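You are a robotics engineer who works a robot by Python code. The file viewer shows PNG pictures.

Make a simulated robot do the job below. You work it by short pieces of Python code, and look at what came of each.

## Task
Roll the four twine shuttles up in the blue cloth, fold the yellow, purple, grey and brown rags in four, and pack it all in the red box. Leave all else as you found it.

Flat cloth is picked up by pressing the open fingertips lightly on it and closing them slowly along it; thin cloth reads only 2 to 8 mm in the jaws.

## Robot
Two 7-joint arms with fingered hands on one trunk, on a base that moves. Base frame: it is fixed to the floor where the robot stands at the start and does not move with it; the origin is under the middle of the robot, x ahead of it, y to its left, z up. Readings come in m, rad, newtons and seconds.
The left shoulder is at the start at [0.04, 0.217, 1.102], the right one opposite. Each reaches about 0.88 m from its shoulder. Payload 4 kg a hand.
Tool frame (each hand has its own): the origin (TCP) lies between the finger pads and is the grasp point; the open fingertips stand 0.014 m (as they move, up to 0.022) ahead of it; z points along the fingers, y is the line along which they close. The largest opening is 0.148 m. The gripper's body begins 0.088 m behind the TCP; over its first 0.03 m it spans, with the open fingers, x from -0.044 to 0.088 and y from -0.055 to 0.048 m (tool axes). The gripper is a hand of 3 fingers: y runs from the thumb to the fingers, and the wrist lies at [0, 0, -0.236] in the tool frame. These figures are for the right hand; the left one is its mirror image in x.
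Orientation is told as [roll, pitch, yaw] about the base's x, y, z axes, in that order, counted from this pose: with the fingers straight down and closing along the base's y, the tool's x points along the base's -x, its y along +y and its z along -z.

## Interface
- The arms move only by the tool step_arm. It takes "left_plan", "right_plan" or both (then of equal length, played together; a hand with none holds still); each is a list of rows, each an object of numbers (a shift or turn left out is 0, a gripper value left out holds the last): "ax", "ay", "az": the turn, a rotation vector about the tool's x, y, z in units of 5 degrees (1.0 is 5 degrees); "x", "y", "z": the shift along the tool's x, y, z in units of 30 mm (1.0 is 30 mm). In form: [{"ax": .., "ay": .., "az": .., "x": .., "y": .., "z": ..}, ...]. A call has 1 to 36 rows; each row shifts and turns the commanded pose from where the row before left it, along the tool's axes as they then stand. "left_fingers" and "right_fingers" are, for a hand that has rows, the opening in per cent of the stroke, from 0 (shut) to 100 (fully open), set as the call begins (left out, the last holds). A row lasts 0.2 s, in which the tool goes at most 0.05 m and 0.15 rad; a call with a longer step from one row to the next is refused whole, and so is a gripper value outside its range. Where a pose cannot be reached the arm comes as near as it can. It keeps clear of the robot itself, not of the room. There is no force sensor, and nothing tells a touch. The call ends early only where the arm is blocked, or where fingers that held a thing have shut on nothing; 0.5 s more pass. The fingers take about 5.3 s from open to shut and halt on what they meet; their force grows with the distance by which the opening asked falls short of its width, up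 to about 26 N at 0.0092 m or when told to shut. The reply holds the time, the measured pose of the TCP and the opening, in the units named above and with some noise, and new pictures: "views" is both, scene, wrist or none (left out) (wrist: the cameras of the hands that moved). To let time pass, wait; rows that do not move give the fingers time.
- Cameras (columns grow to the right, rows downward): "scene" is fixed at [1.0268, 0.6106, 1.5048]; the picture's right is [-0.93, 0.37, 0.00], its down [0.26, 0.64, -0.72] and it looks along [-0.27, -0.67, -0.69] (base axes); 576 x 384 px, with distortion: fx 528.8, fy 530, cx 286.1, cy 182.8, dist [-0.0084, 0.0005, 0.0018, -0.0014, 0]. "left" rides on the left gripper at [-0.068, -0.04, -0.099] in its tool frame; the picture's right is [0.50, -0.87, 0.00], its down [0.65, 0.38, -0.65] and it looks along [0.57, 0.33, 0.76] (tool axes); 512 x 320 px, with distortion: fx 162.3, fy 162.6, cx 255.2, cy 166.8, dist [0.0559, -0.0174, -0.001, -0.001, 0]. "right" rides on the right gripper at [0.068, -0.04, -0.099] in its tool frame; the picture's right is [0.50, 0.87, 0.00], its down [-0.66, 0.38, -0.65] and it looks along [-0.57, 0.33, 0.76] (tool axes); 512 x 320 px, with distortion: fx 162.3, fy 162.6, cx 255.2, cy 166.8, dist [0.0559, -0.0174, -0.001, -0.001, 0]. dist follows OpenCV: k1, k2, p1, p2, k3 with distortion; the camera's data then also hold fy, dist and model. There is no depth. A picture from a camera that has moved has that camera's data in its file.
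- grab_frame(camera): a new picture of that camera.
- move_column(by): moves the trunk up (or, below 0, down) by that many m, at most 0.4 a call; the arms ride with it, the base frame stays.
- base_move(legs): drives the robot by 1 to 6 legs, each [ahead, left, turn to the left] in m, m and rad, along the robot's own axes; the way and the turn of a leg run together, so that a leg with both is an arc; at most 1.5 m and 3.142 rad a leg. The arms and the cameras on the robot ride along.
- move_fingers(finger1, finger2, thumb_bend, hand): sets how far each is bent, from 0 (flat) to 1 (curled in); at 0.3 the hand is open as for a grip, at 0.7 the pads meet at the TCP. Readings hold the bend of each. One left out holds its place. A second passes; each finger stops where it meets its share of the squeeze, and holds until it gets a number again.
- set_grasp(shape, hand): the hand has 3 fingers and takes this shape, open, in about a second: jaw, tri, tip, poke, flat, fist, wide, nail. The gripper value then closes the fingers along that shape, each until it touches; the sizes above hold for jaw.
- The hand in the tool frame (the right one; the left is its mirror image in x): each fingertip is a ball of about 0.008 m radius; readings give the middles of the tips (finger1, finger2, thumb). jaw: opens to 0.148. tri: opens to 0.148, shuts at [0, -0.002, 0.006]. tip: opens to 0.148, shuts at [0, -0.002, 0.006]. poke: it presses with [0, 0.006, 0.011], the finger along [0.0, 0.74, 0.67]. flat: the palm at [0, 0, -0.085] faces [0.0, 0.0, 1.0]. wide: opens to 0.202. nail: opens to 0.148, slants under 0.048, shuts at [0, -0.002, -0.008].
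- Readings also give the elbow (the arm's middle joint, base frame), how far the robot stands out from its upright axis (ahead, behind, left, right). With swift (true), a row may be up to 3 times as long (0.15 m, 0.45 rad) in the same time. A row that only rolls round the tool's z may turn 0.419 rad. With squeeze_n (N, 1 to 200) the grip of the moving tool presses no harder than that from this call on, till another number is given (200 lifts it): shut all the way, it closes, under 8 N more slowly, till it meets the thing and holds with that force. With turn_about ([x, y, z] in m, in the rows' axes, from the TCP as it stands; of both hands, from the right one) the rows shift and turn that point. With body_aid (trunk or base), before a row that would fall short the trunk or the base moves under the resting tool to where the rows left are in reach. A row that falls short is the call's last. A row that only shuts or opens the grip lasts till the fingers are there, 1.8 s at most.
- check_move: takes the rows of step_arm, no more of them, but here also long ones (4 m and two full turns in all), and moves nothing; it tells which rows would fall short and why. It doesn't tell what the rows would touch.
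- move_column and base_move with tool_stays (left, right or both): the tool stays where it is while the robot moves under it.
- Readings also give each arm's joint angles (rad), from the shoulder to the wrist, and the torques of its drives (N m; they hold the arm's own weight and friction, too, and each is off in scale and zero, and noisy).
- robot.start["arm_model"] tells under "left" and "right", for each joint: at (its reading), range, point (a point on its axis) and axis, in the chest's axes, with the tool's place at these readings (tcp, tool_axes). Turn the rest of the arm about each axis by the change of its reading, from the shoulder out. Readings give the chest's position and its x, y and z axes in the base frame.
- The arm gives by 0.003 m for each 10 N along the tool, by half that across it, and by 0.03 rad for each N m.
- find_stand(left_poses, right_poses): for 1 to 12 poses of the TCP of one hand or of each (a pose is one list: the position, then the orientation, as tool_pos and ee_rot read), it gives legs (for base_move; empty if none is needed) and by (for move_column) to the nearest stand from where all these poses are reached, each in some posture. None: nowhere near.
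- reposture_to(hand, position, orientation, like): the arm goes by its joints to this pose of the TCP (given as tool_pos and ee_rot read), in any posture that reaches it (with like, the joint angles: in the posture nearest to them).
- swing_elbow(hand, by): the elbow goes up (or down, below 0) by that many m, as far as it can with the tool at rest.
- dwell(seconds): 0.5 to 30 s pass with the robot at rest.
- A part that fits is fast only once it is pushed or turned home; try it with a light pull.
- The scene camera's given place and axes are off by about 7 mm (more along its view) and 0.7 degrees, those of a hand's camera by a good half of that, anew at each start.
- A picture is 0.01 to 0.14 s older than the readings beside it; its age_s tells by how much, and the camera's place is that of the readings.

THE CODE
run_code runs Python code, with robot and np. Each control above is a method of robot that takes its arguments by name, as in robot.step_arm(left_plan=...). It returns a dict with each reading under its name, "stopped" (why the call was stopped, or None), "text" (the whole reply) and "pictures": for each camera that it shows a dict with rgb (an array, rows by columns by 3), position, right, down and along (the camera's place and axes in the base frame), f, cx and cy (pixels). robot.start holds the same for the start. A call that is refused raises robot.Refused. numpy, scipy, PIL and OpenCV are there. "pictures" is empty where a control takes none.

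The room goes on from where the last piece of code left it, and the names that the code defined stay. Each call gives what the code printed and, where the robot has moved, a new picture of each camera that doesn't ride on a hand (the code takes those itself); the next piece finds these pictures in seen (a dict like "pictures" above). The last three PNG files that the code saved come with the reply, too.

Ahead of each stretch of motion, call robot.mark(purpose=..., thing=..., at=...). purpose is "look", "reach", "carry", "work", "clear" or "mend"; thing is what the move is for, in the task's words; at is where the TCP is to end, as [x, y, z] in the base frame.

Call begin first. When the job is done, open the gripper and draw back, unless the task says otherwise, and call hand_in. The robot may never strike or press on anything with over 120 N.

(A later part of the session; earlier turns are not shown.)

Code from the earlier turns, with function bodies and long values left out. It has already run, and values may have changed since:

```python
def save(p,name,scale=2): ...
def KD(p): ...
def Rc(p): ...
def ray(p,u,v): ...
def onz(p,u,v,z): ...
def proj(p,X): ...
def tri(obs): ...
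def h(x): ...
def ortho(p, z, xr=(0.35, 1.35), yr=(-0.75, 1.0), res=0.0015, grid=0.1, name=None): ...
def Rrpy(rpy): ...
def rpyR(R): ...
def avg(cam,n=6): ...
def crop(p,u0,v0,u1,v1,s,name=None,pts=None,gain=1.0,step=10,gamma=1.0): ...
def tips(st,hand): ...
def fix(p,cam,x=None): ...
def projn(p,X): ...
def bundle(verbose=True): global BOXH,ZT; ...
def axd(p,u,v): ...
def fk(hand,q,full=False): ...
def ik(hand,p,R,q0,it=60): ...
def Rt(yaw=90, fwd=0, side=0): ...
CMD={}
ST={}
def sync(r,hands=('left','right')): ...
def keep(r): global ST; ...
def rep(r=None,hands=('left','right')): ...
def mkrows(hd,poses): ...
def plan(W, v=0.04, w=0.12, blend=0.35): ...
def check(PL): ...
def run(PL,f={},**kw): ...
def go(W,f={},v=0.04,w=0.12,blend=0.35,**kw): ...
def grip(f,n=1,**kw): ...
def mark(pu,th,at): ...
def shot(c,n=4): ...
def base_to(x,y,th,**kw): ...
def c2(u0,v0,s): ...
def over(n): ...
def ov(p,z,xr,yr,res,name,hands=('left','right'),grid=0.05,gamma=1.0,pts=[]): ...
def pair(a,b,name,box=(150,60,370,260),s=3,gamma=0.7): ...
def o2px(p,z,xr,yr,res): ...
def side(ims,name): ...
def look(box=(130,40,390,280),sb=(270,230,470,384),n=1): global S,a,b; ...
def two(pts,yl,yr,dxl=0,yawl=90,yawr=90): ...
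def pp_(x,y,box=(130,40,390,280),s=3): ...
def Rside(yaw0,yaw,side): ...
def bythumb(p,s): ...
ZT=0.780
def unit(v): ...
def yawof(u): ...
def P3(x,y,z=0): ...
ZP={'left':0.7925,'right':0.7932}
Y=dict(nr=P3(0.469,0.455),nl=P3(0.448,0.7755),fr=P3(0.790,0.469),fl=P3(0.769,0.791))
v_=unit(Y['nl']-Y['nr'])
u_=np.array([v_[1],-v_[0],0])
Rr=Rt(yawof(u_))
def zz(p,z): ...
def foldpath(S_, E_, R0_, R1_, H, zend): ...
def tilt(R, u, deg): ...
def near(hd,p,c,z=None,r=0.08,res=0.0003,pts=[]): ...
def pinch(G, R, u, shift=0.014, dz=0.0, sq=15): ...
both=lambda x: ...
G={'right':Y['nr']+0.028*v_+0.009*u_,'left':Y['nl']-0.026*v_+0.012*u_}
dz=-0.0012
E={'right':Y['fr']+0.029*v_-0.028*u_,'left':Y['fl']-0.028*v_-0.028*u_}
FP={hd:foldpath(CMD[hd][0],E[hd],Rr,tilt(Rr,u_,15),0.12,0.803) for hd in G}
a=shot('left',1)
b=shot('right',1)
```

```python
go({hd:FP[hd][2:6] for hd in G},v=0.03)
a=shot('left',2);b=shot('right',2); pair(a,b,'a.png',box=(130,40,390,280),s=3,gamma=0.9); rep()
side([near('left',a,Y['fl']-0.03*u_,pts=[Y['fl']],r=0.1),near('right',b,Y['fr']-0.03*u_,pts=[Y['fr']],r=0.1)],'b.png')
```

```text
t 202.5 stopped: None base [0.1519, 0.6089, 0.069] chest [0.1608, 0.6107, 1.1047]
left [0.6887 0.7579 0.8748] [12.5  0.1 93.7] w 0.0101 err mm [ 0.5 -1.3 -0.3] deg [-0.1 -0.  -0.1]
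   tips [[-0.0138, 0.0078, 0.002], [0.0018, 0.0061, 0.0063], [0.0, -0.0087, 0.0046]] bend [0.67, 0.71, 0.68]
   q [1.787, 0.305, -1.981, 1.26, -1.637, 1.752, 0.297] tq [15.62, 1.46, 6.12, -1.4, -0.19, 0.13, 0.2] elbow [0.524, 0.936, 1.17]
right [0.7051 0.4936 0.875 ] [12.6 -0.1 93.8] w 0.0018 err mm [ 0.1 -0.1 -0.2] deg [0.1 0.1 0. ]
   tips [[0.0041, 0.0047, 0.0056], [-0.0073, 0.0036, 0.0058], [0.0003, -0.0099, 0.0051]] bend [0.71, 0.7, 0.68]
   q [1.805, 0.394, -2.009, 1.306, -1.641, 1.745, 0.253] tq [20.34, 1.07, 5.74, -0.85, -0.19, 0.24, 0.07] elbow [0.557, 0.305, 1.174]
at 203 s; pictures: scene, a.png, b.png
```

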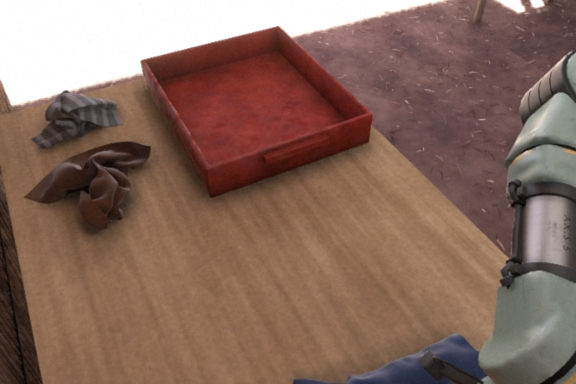

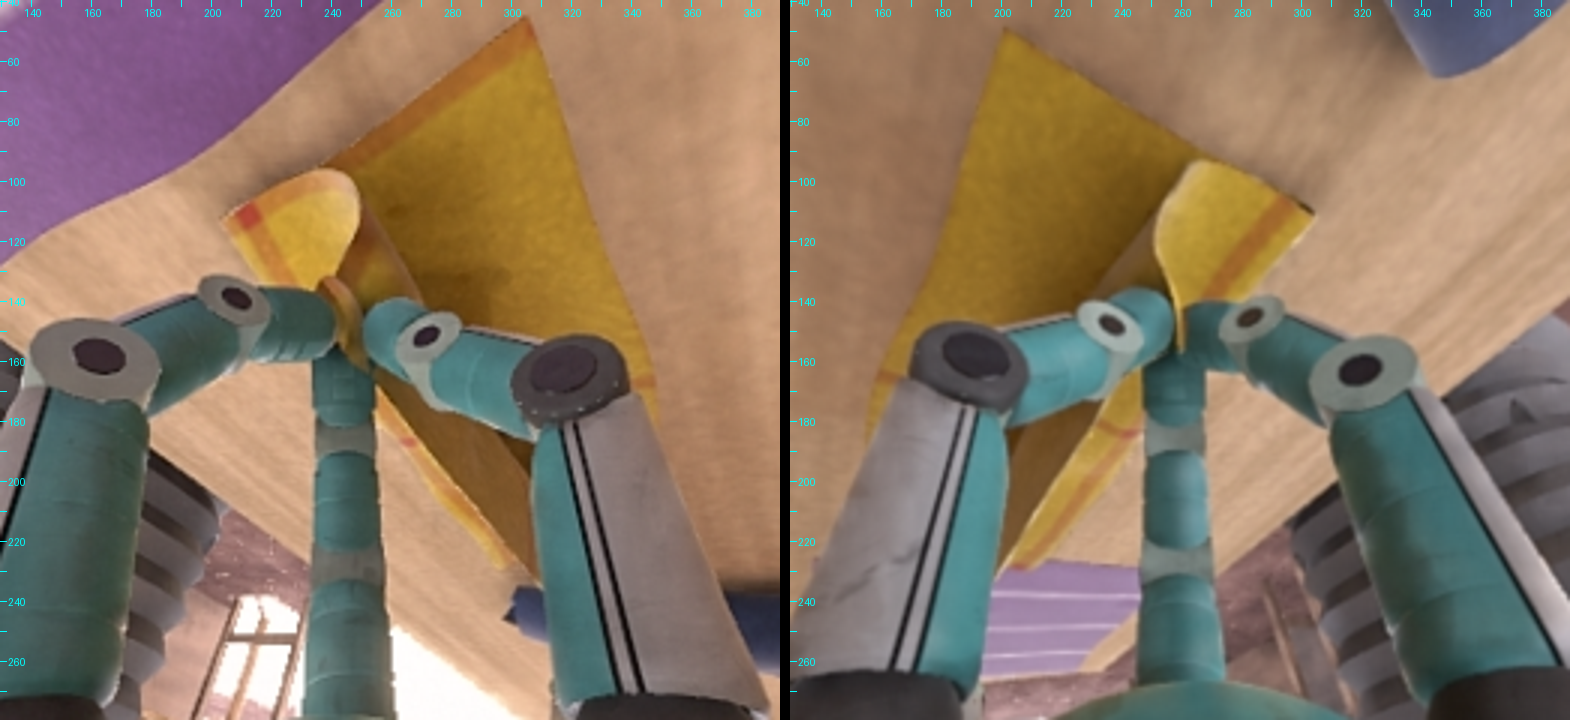

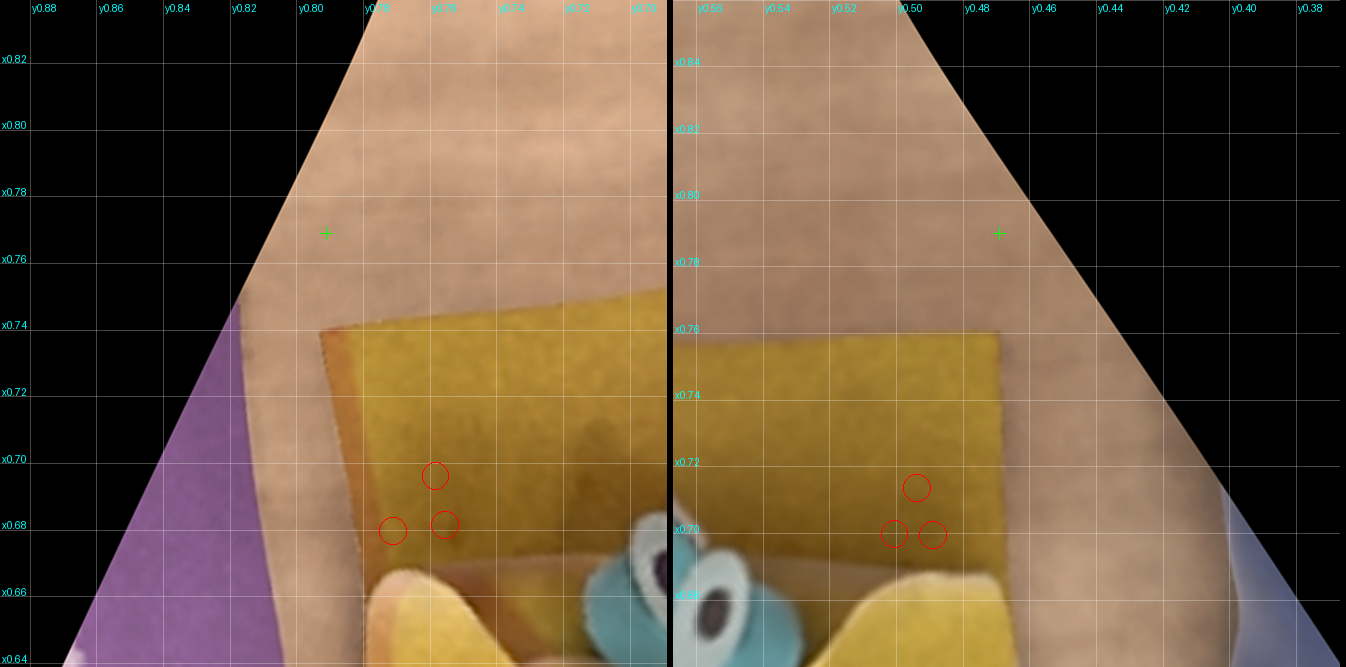

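```python
print('mid',tri([pp_(407,441),pp_(1127,434)]))
print('crease L',onz(*pp_(222,216),ZT+0.008),'crease R',onz(*pp_(1315,212),ZT+0.008))
for hd,xy in [('right',(1182,350)),('left',(328,280)),('left',(352,352))]:
    o,d=ray(*pp_(*xy)); p,R=np.array(ST[hd+'_tool_pos']),Rrpy(ST[hd+'_ee_rot']); oo=R.T@(o-p); dd=R.T@d
    t=(-0.002-oo[1])/dd[1]; print(hd,oo+t*dd)
pair(a,b,'a.png',box=(200,100,320,240),s=6,gamma=0.9)
```

```text
mid (array([0.6286, 0.6199, 0.7887]), [0.0014, 0.0014])
crease L [0.6117 0.779  0.788 ] crease R [0.6322 0.4607 0.788 ]
right [ 0.0077 -0.002  -0.0078]
left [-0.021  -0.002   0.0067]
left [-0.0088 -0.002  -0.008 ]
at 203 s; pictures: a.png
```

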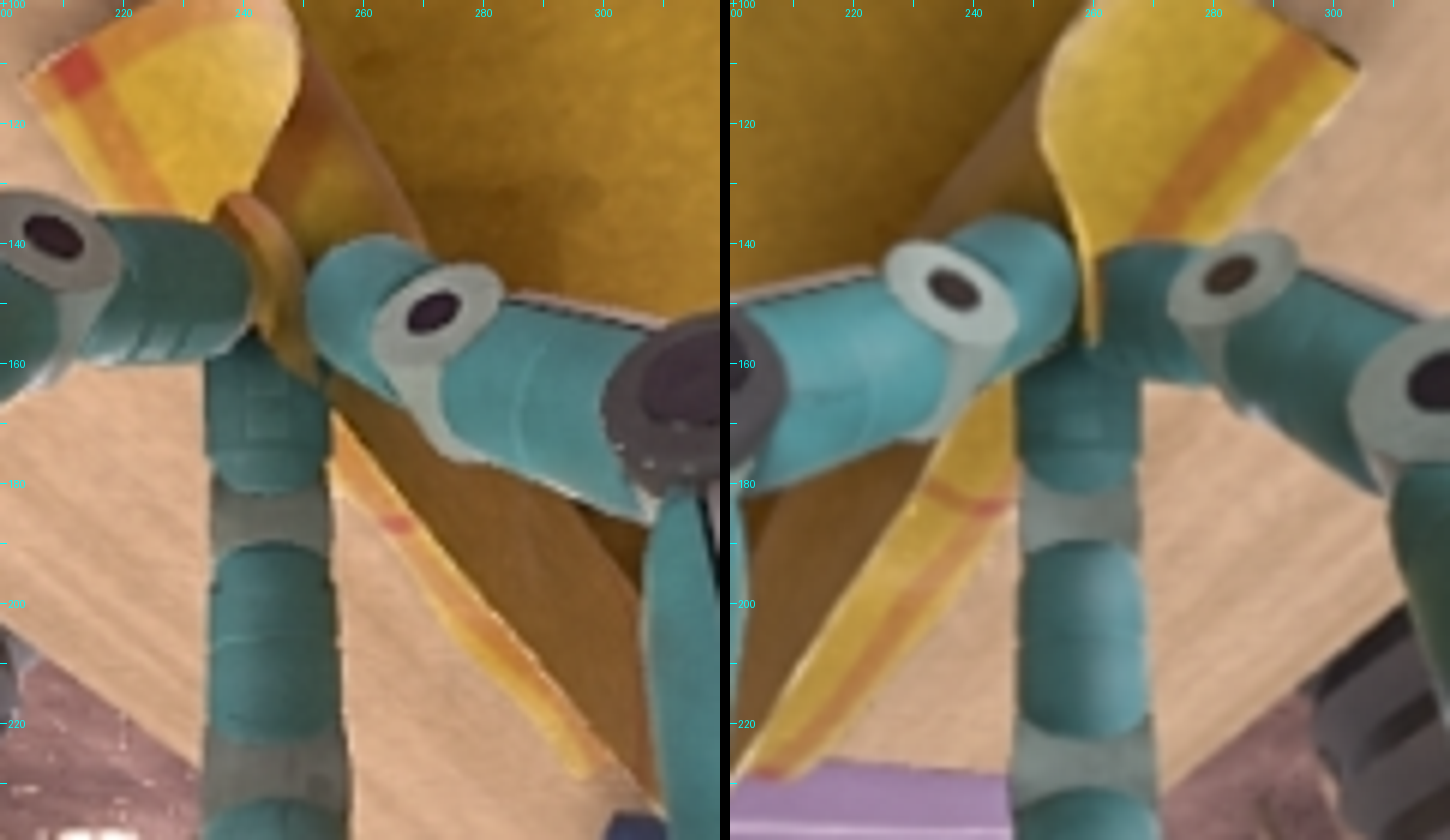

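```python
Y['fl']=P3(0.740,0.793);Y['fr']=P3(0.761,0.469)
E={'right':Y['fr']+0.022*v_-0.008*u_,'left':Y['fl']-0.027*v_-0.008*u_}
def arc2(E,u,R,L,tl,zend=0.803):
    # second half of a fold: from upright over the crease down to E ; L: crease to E
    return [(zz(E-L*(1-np.sin(np.radians(t)))*u*1.0-k*u,0.786+(L+0.004)*np.cos(np.radians(t))*s+(zend-0.786)*np.sin(np.radians(t))**4),tilt(R,u,tl*min(1,t/70))) for t,s,k in [(20,0.98,0.002),(40,0.93,0.006),(60,0.88,0.007),(78,0.8,0.003),(90,0,0)]]
mark('mend','yellow rag',zz(E['right'],0.803))
W={hd:[(zz(E[hd]-0.10*u_,0.925),tilt(Rr,u_,5)),(zz(E[hd]-0.16*u_,0.94),Rr)] for hd in E}
go(W,v=0.025)
a=shot('left',1);b=shot('right',1); pair(a,b,'c.png',box=(130,40,390,280),s=3,gamma=0.9)
mark('work','yellow rag',zz(E['right'],0.803))
AR={hd:arc2(E[hd],u_,Rr,0.147,22) for hd in E}
PL=plan({hd:AR[hd][:4] for hd in E},v=0.025); check(plan(AR)); run(PL); rep()
a=shot('left',1);b=shot('right',1); pair(a,b,'a.png',box=(130,40,390,280),s=3,gamma=0.9)
side([near('left',a,Y['fl']-0.06*u_,pts=[Y['fl']],r=0.11),near('right',b,Y['fr']-0.06*u_,pts=[Y['fr']],r=0.11)],'b.png')
```

```text
6 rows: left hand would fall short: row 6 (row 6: the arm is stretched; short by 0.005 m and 0.0 rad; the last pose is in reach with the trunk moved by -0.05 m; with body_aid the robot looks for a place from which the rows are in reach)
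left fingertips at the last pose, as now bent (base frame): [[0.726, 0.778, 0.804], [0.726, 0.762, 0.8], [0.741, 0.765, 0.795]]
right fingertips at the last pose, as now bent (base frame): [[0.745, 0.485, 0.8], [0.745, 0.496, 0.799], [0.759, 0.49, 0.794]]
t 207.5 stopped: None base [0.1519, 0.6089, 0.069] chest [0.1611, 0.6106, 1.1034]
left [0.7309 0.762  0.8274] [22.1  0.3 93.7] w 0.0088 err mm [ 3.3 -3.1  0.7] deg [-0.3  0.1 -0.1]
   tips [[-0.0133, 0.0065, 0.0016], [0.0029, 0.0056, 0.0053], [-0.0004, -0.0106, 0.0051]] bend [0.68, 0.71, 0.68]
   q [1.607, 0.017, -2.162, 0.503, -1.574, 2.072, -0.309] tq [17.2, 1.96, 1.43, -3.85, -0.74, -0.09, 0.06] elbow [0.546, 0.835, 1.101]
right [0.7468 0.4919 0.8268] [22.1 -0.3 93.8] w 0.0018 err mm [1.4 1.9 0.1] deg [0.3 0.1 0. ]
   tips [[0.0041, 0.0047, 0.0056], [-0.0071, 0.004, 0.0052], [0.0003, -0.0099, 0.0051]] bend [0.71, 0.7, 0.68]
   q [1.632, 0.14, -2.143, 0.635, -1.588, 2.023, -0.281] tq [21.85, 2.39, 2.09, -2.43, -1.02, -0.09, 0.05] elbow [0.575, 0.396, 1.11]
at 208 s; pictures: scene, c.png, a.png, b.png
```

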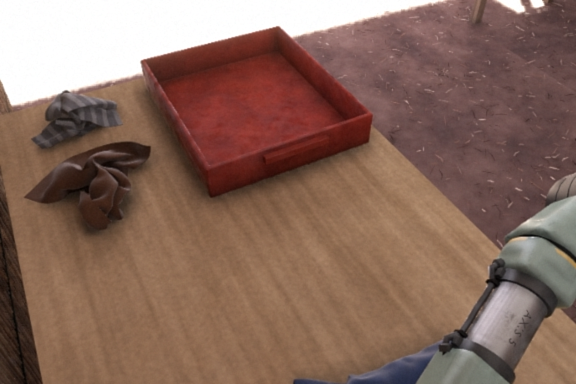

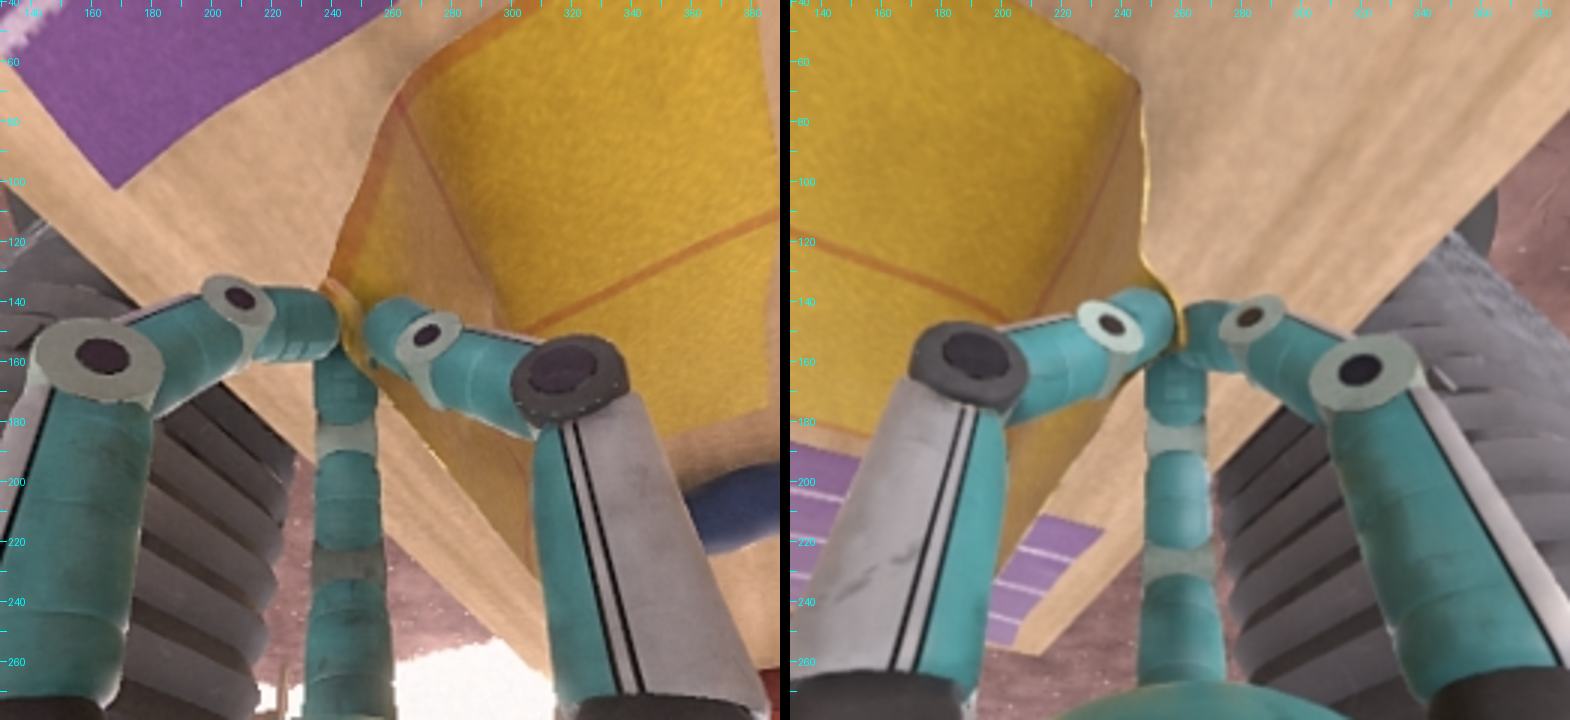

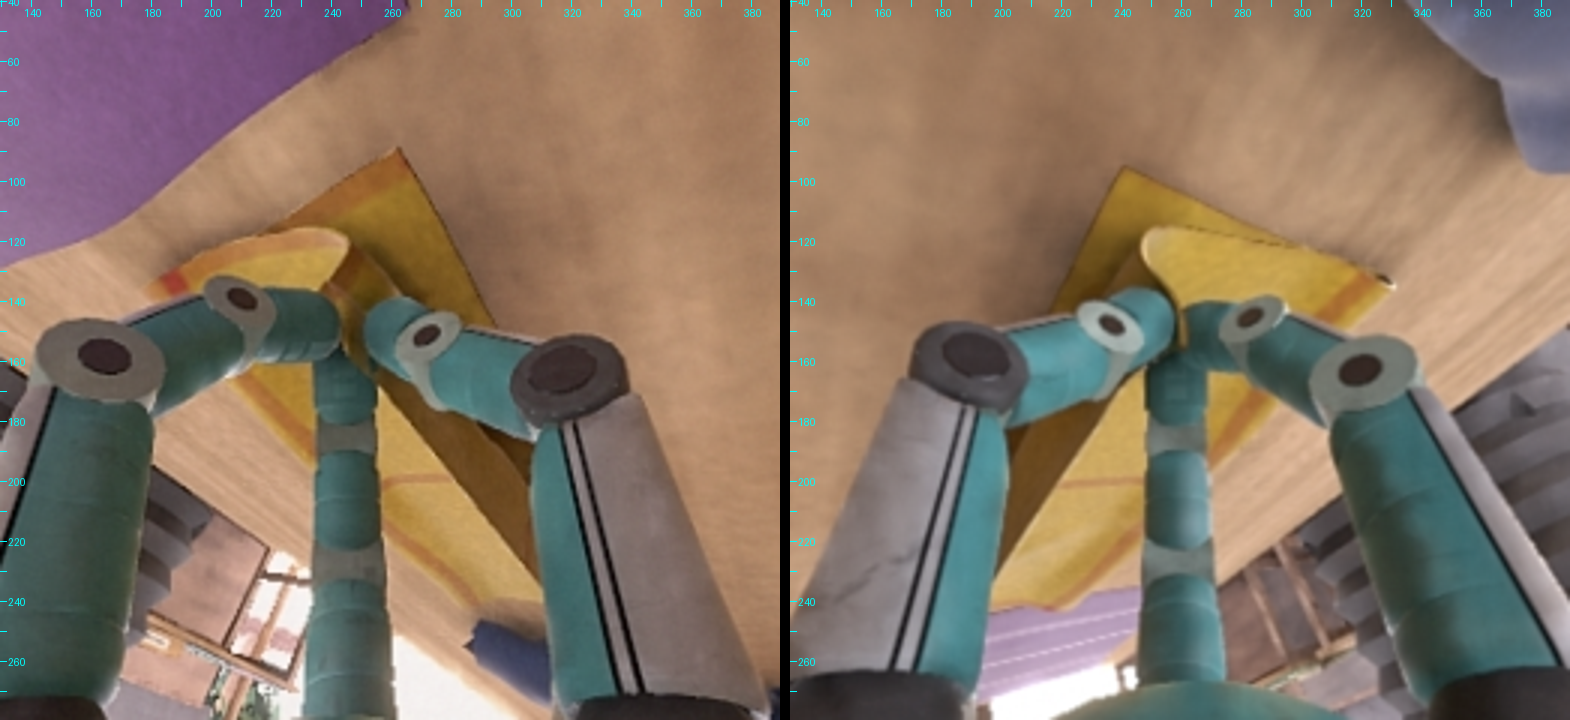

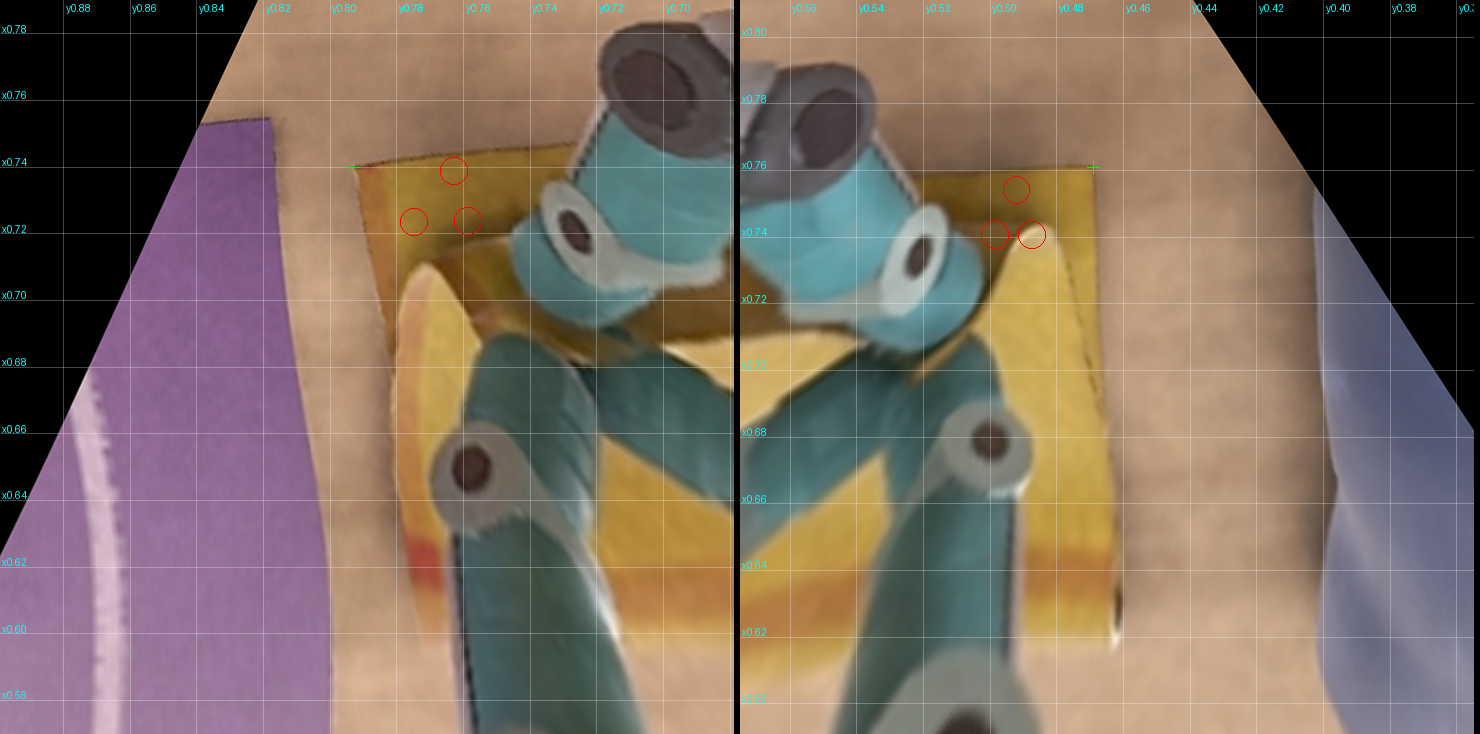

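```python
E={'right':Y['fr']+0.026*v_-0.008*u_,'left':Y['fl']-0.034*v_-0.008*u_}
mark('mend','yellow rag',zz(E['right'],0.803))
go({hd:[(zz(E[hd]-0.05*u_,0.89),tilt(Rr,u_,14)),(zz(E[hd]-0.12*u_,0.935),tilt(Rr,u_,5)),(zz(E[hd]-0.165*u_,0.935),Rr),(zz(E[hd]-0.185*u_,0.917),Rr)] for hd in E},v=0.03)
a=shot('left',1);b=shot('right',1); pair(a,b,'c.png',box=(130,40,390,280),s=3,gamma=0.9)
mark('work','yellow rag',zz(E['right'],0.803))
go({hd:[(zz(E[hd]-0.14*u_,0.908),tilt(Rr,u_,5)),(zz(E[hd]-0.08*u_,0.868),tilt(Rr,u_,14)),(zz(E[hd]-0.02*u_,0.822),tilt(Rr,u_,18))] for hd in E},v=0.025); rep()
a=shot('left',1);b=shot('right',1); pair(a,b,'a.png',box=(130,40,390,280),s=3,gamma=0.9)
side([near('left',a,Y['fl']-0.08*u_,pts=[Y['fl']],r=0.11),near('right',b,Y['fr']-0.08*u_,pts=[Y['fr']],r=0.11)],'b.png')
```

```text
t 213.1 stopped: None base [0.1519, 0.6089, 0.069] chest [0.1609, 0.6105, 1.1047]
left [0.7149 0.7561 0.822 ] [17.9 -0.2 94. ] w 0.0088 err mm [ 0.6 -1.1  0. ] deg [ 0.2 -0.1  0.3]
   tips [[-0.013, 0.0066, 0.002], [0.0029, 0.0056, 0.0053], [-0.0004, -0.0106, 0.0051]] bend [0.68, 0.71, 0.68]
   q [1.662, 0.154, -2.073, 0.887, -1.571, 1.827, 0.04] tq [16.73, 1.21, 4.85, -2.01, 0.01, 0.07, 0.2] elbow [0.542, 0.884, 1.124]
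right [0.7307 0.4923 0.8209] [17.8 -0.3 93.7] w 0.0018 err mm [-0.7 -0.8 -1.1] deg [ 0.3 -0.2 -0.1]
   tips [[0.0041, 0.0047, 0.0056], [-0.0069, 0.003, 0.0067], [0.0003, -0.0099, 0.0051]] bend [0.71, 0.7, 0.68]
   q [1.677, 0.267, -2.082, 0.969, -1.581, 1.801, 0.012] tq [21.79, 0.9, 4.84, -0.96, 0.12, 0.23, -0.01] elbow [0.572, 0.35, 1.129]
at 213 s; pictures: scene, c.png, a.png, b.png
```

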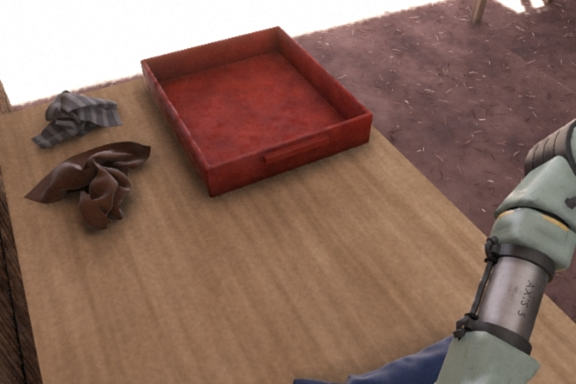

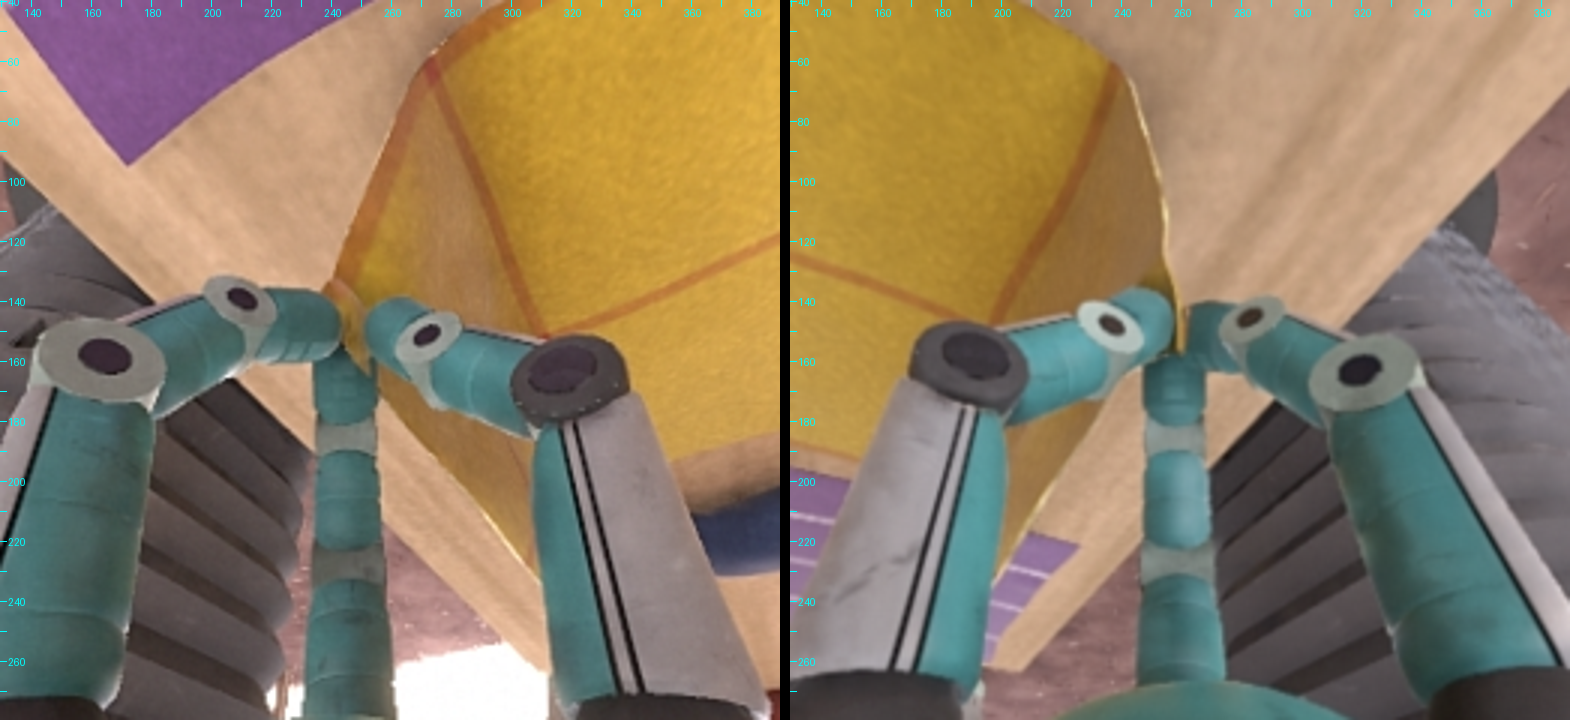

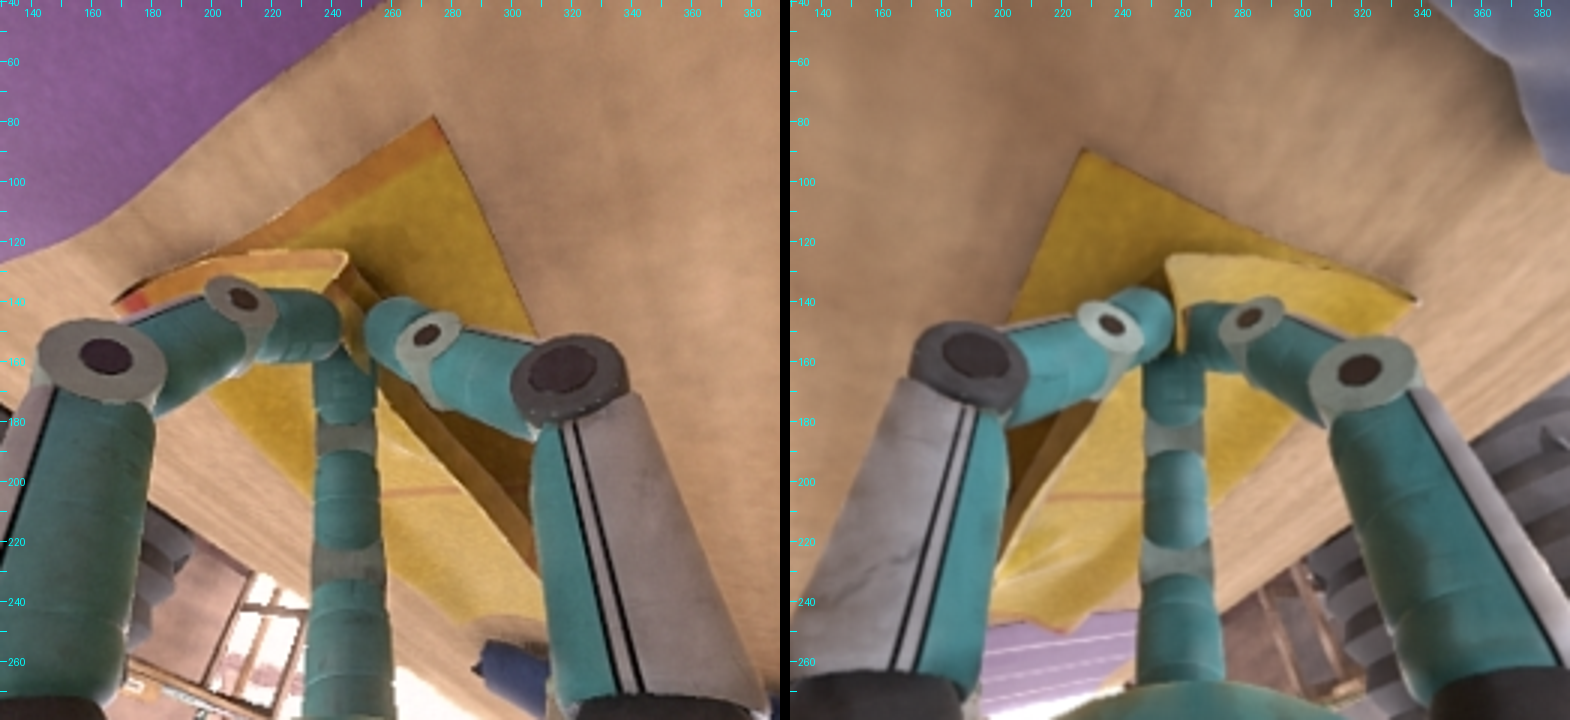

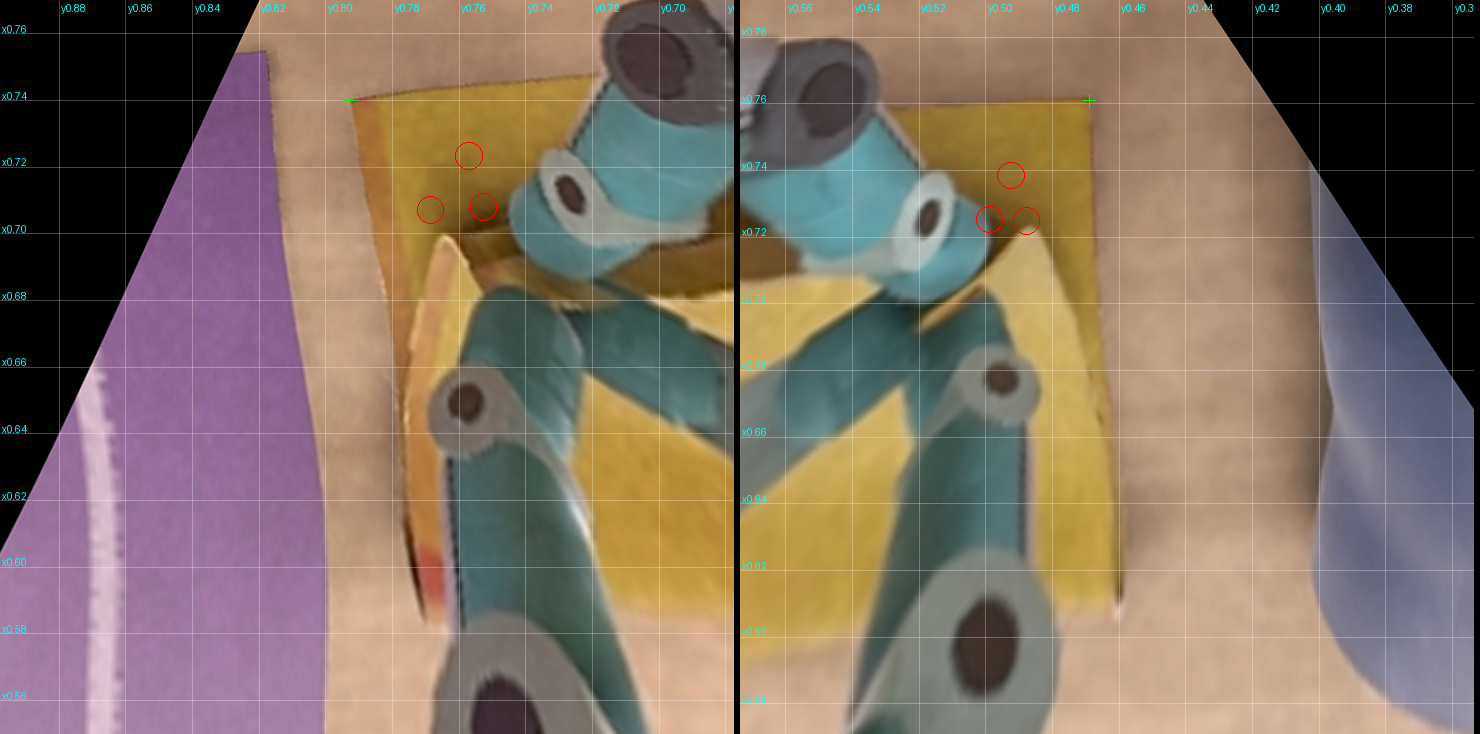

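```python
go({hd:[(zz(E[hd]-0.004*u_,0.803),tilt(Rr,u_,16))] for hd in E},v=0.012)
mark('clear','yellow rag',zz(E['right'],0.88))
grip(both(15))
a=shot('left',1);b=shot('right',1); pair(a,b,'c.png',box=(130,40,390,280),s=3,gamma=0.9)
sg={'left':1,'right':-1}
PL=plan({hd:[(zz(E[hd]+0.022*u_+0.008*sg[hd]*v_,0.803),tilt(Rr,u_,6)),(zz(E[hd]+0.036*u_+0.012*sg[hd]*v_,0.81),Rr),(zz(E[hd]+0.02*u_+0.012*sg[hd]*v_,0.86),Rr),(zz(E[hd]-0.05*u_+0.02*sg[hd]*v_,0.90),Rr)] for hd in E},v=[0.01,0.012,0.025,0.03]); check(PL); run(PL)
a=shot('left',2);b=shot('right',2)
side([ov(p,ZT+0.003,(0.52,0.84),(0.42,0.84),0.0006,None,hands=[],gamma=0.9) for p in (a,b)],'a.png'); pair(a,b,'b.png',box=(130,0,390,260),s=3,gamma=0.9)
```

```text
9 rows: every row is in reach
left fingertips at the last pose, as now bent (base frame): [[0.672, 0.79, 0.894], [0.674, 0.756, 0.894], [0.703, 0.775, 0.894]]
right fingertips at the last pose, as now bent (base frame): [[0.693, 0.453, 0.893], [0.691, 0.487, 0.893], [0.721, 0.472, 0.893]]
at 219 s; pictures: scene, c.png, a.png, b.png
```

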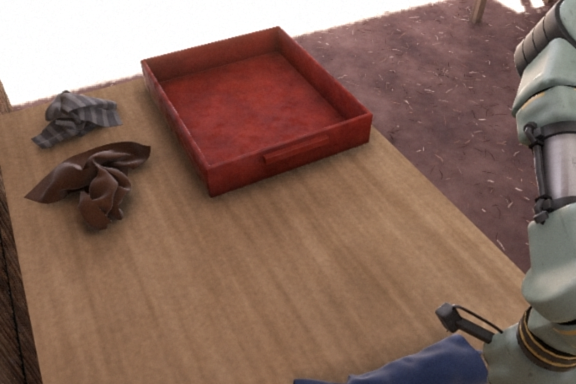

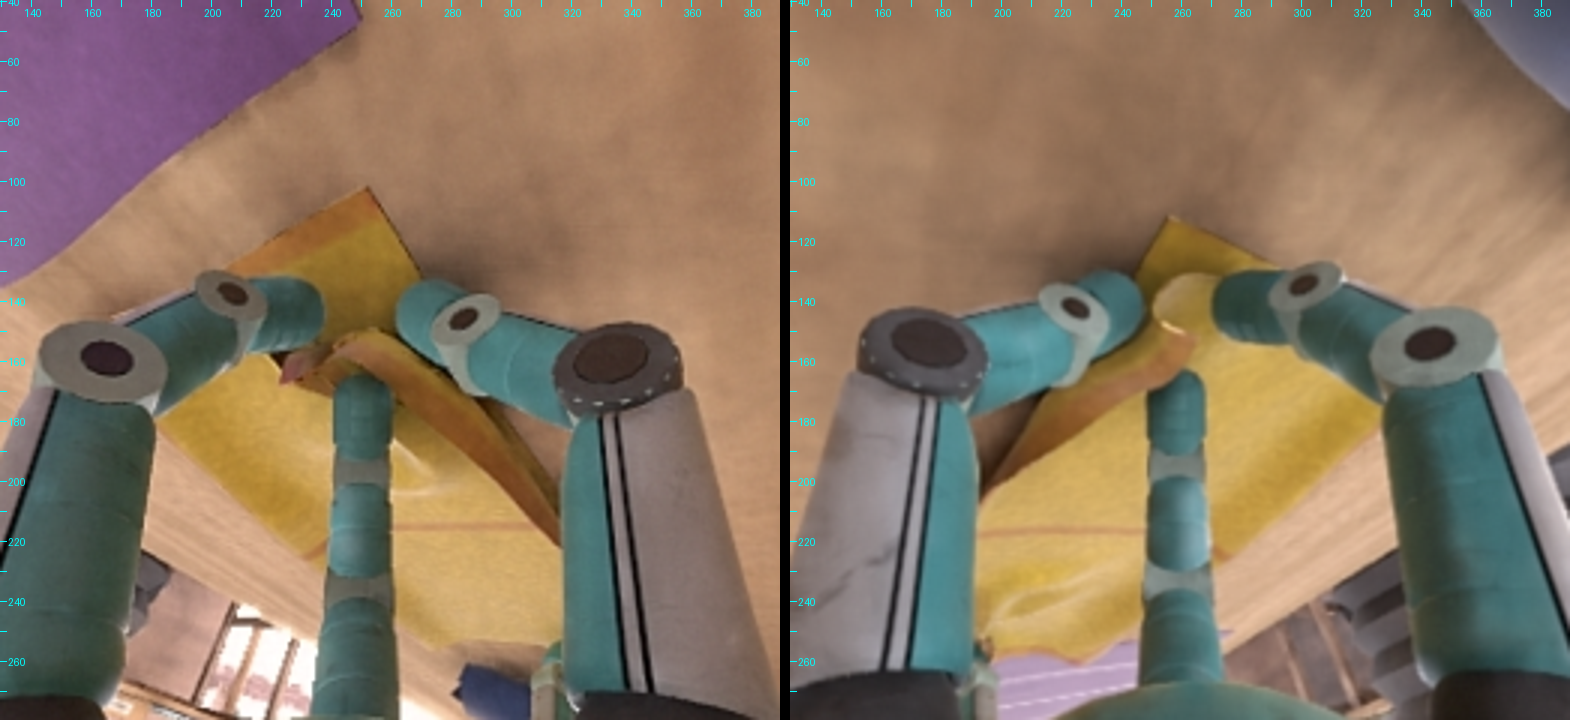

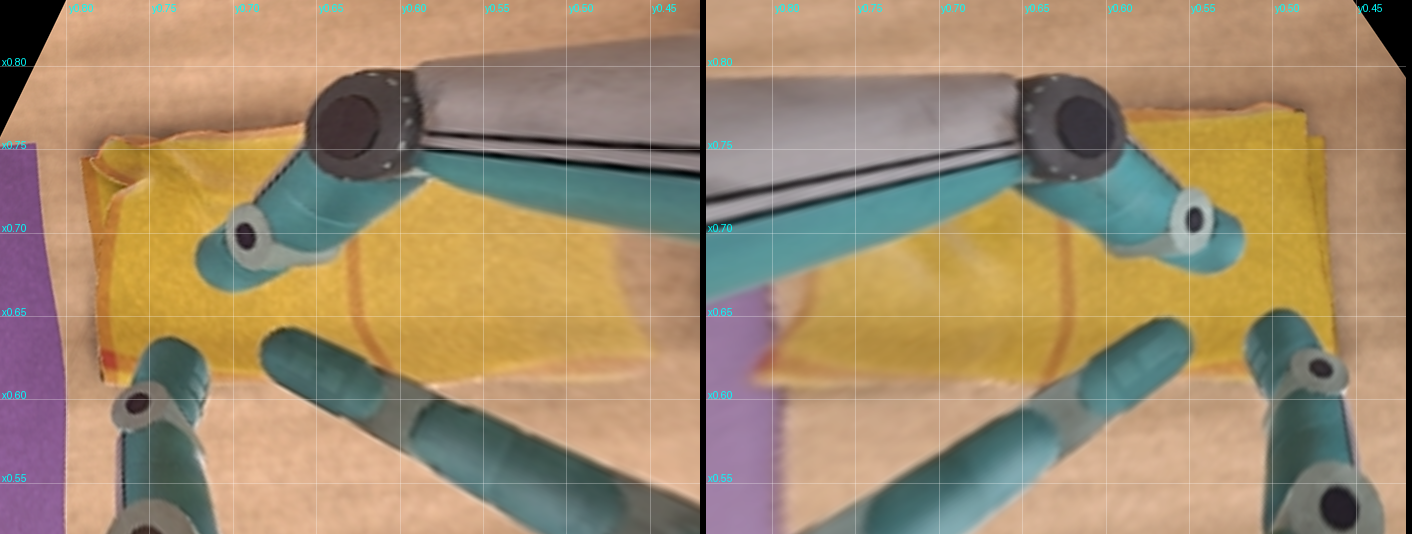

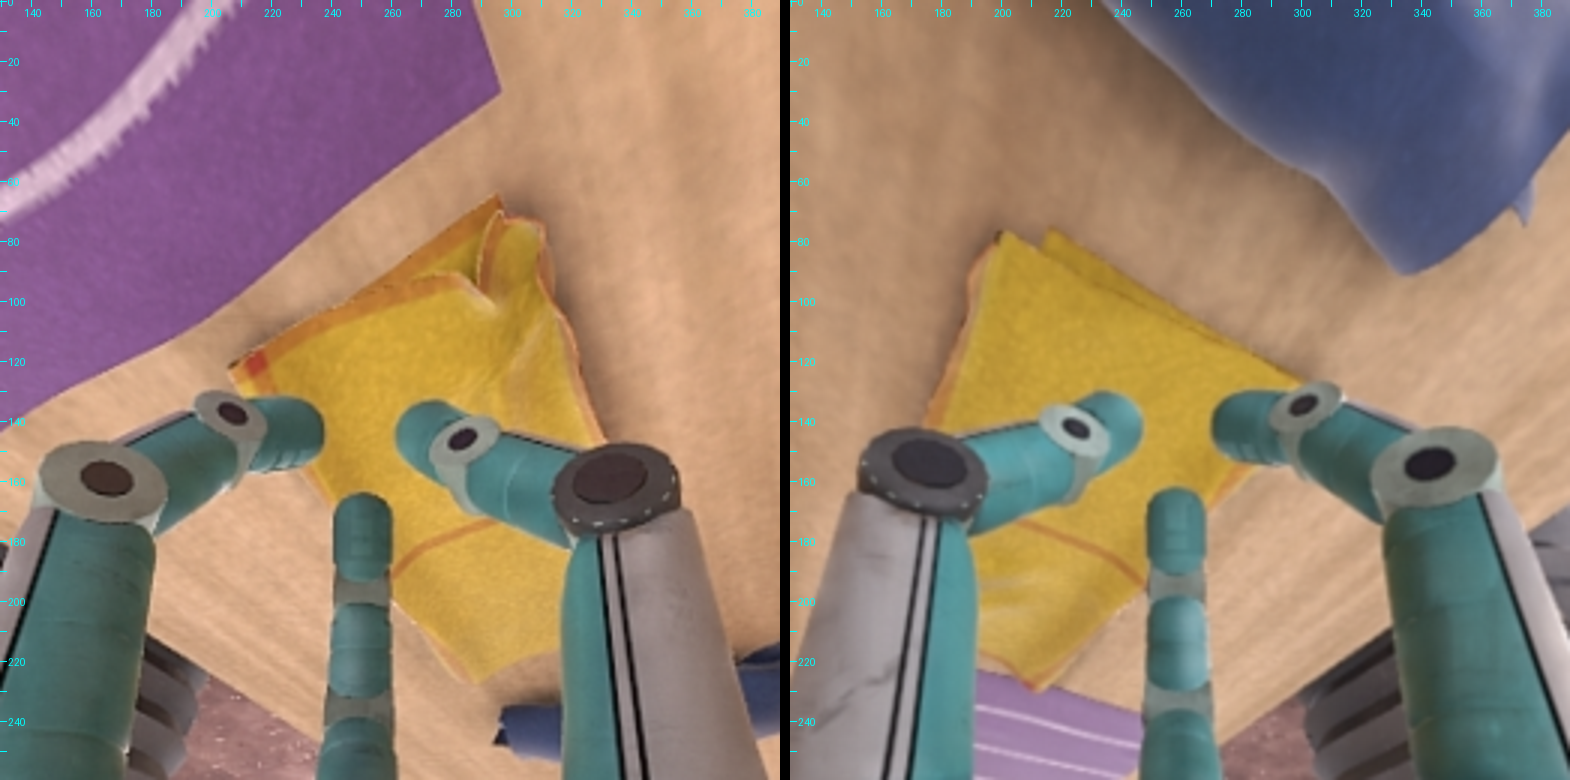

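```python
u2=unit([-0.06,1,0]); R2=Rt(yawof(u2)); print(yawof(u2))
g2=P3(0.692,0.464)+0.008*u2
mark('reach','yellow rag',zz(g2,ZP['left']))
PL=plan({'left':[(zz(g2+0.06*u2,0.89),R2),(zz(g2,ZT+0.05),R2)],'right':[([0.60,0.30,0.93],Rr),([0.58,0.28,0.93],Rr)]},v=[0.035,0.025],w=0.14); check(PL); run(PL,{'left':36,'right':36}); rep(hands=['left'])
a=shot('left',2);b=shot('right',2)
side([near('left',a,g2,z=ZT+0.003,r=0.11),ov(b,ZT+0.003,(0.52,0.84),(0.42,0.84),0.0006,None,hands=[],gamma=0.9)],'a.png')
```

```text
183.43363036245051
15 rows: every row is in reach
left fingertips at the last pose, as now bent (base frame): [[0.675, 0.46, 0.824], [0.709, 0.463, 0.824], [0.69, 0.49, 0.824]]
right fingertips at the last pose, as now bent (base frame): [[0.57, 0.261, 0.923], [0.568, 0.295, 0.923], [0.598, 0.28, 0.923]]
t 223.9 stopped: None base [0.1519, 0.6089, 0.069] chest [0.1596, 0.6078, 1.1049]
left [0.6916 0.4706 0.8291] [  -0.1   -0.1 -176.6] w 0.0518 err mm [ 0.1 -1.4 -0.9] deg [ 0.1  0.1 -0. ]
   tips [[-0.0298, 0.0166, 0.0061], [0.03, 0.0172, 0.0061], [0.0, -0.0337, 0.0064]] bend [0.56, 0.56, 0.56]
   q [1.635, -0.379, -1.925, 0.75, -1.737, 1.625, 2.161] tq [14.54, 0.91, 4.48, -2.17, 0.01, 0.08, 0.03] elbow [0.519, 0.69, 1.117]
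at 224 s; pictures: scene, a.png
```

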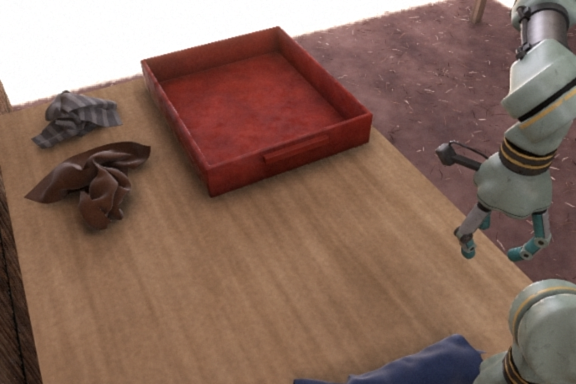

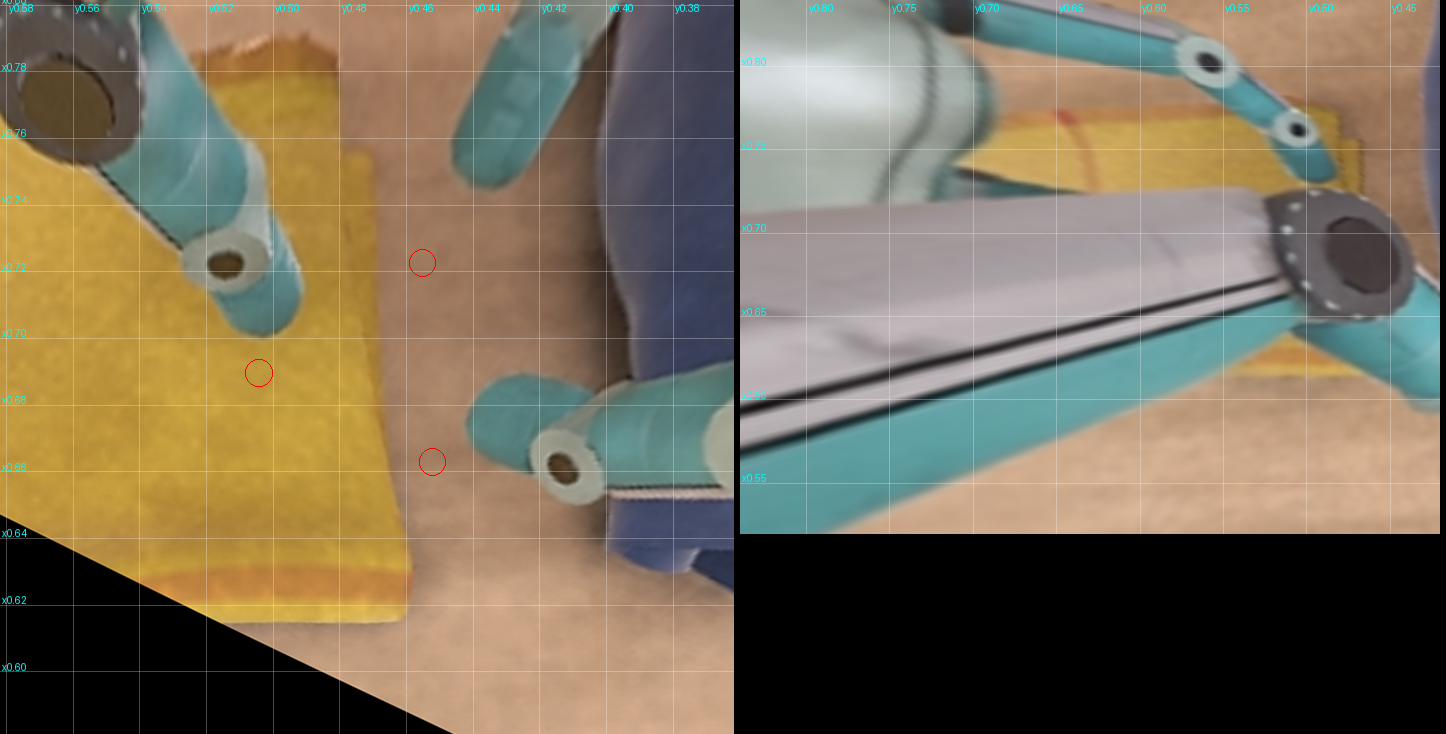

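```python
def pinch2(G,R,u,shift=0.02,dz=-0.0012,n=20):
    go({hd:[(zz(G[hd],ZP[hd]+dz+0.008),R[hd]),(zz(G[hd],ZP[hd]+dz),R[hd])] for hd in G},v=[0.018,0.004]); rep(hands=list(G))
    run(plan({hd:[(zz(G[hd]+shift*u[hd],ZP[hd]+dz),R[hd])] for hd in G},v=shift/n),{hd:0 for hd in G},squeeze_n=6)
    grip({hd:0 for hd in G},squeeze_n=15); rep(hands=list(G))
g2=g2+0.004*u2+[0.002,0,0]; R2p=tilt(R2,u2,-3)
check(plan({'left':[(zz(g2,0.791),R2p)]}))
pinch2({'left':g2},{'left':R2p},{'left':u2},dz=-0.0005)
a=shot('left',1); crop(a,150,40,370,260,5,'a.png',gamma=0.9)
```

```text
1 rows: left hand would fall short: row 1 (row 1: joint 2 at its end (1 is at the shoulder); short by 0.004 m and 0.0 rad; the last pose is in reach with the trunk moved by -0.05 m; with body_aid the robot looks for a place from which the rows are in reach)
left fingertips at the last pose, as now bent (base frame): [[0.665, 0.456, 0.784], [0.724, 0.46, 0.784], [0.691, 0.509, 0.786]]
t 224.9 stopped: None base [0.1519, 0.6089, 0.069] chest [0.1595, 0.6078, 1.1047]
left [0.6936 0.4764 0.7999] [  -3.     0.1 -176.3] w 0.0518 err mm [0.3 0.4 7.9] deg [-0.  -0.1  0.3]
   tips [[-0.0298, 0.0166, 0.0061], [0.03, 0.0172, 0.0061], [0.0, -0.0337, 0.0064]] bend [0.56, 0.56, 0.56]
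   q [1.454, -0.4, -1.628, 0.653, -2.238, 1.84, 2.049] tq [13.71, -0.93, 4.98, -0.06, -0.06, 0.0, 0.0] elbow [0.5129, 0.681, 1.066]
t 230.0 stopped: None base [0.1519, 0.6089, 0.069] chest [0.1591, 0.6078, 1.1047]
left [0.6917 0.4964 0.7998] [  -3.     0.2 -176.3] w 0.0 err mm [-0.4  0.5  7.8] deg [-0.  -0.2  0.3]
   tips [[-0.0038, 0.0038, 0.0077], [0.0068, 0.0036, 0.0085], [-0.0002, -0.0053, 0.008]] bend [0.7, 0.7, 0.7]
   q [1.457, -0.311, -1.628, 0.806, -2.244, 1.843, 2.11] tq [12.76, -0.22, 4.61, -0.3, -0.17, 0.08, 0.16] elbow [0.5251, 0.712, 1.065]
at 230 s; pictures: scene, a.png
```

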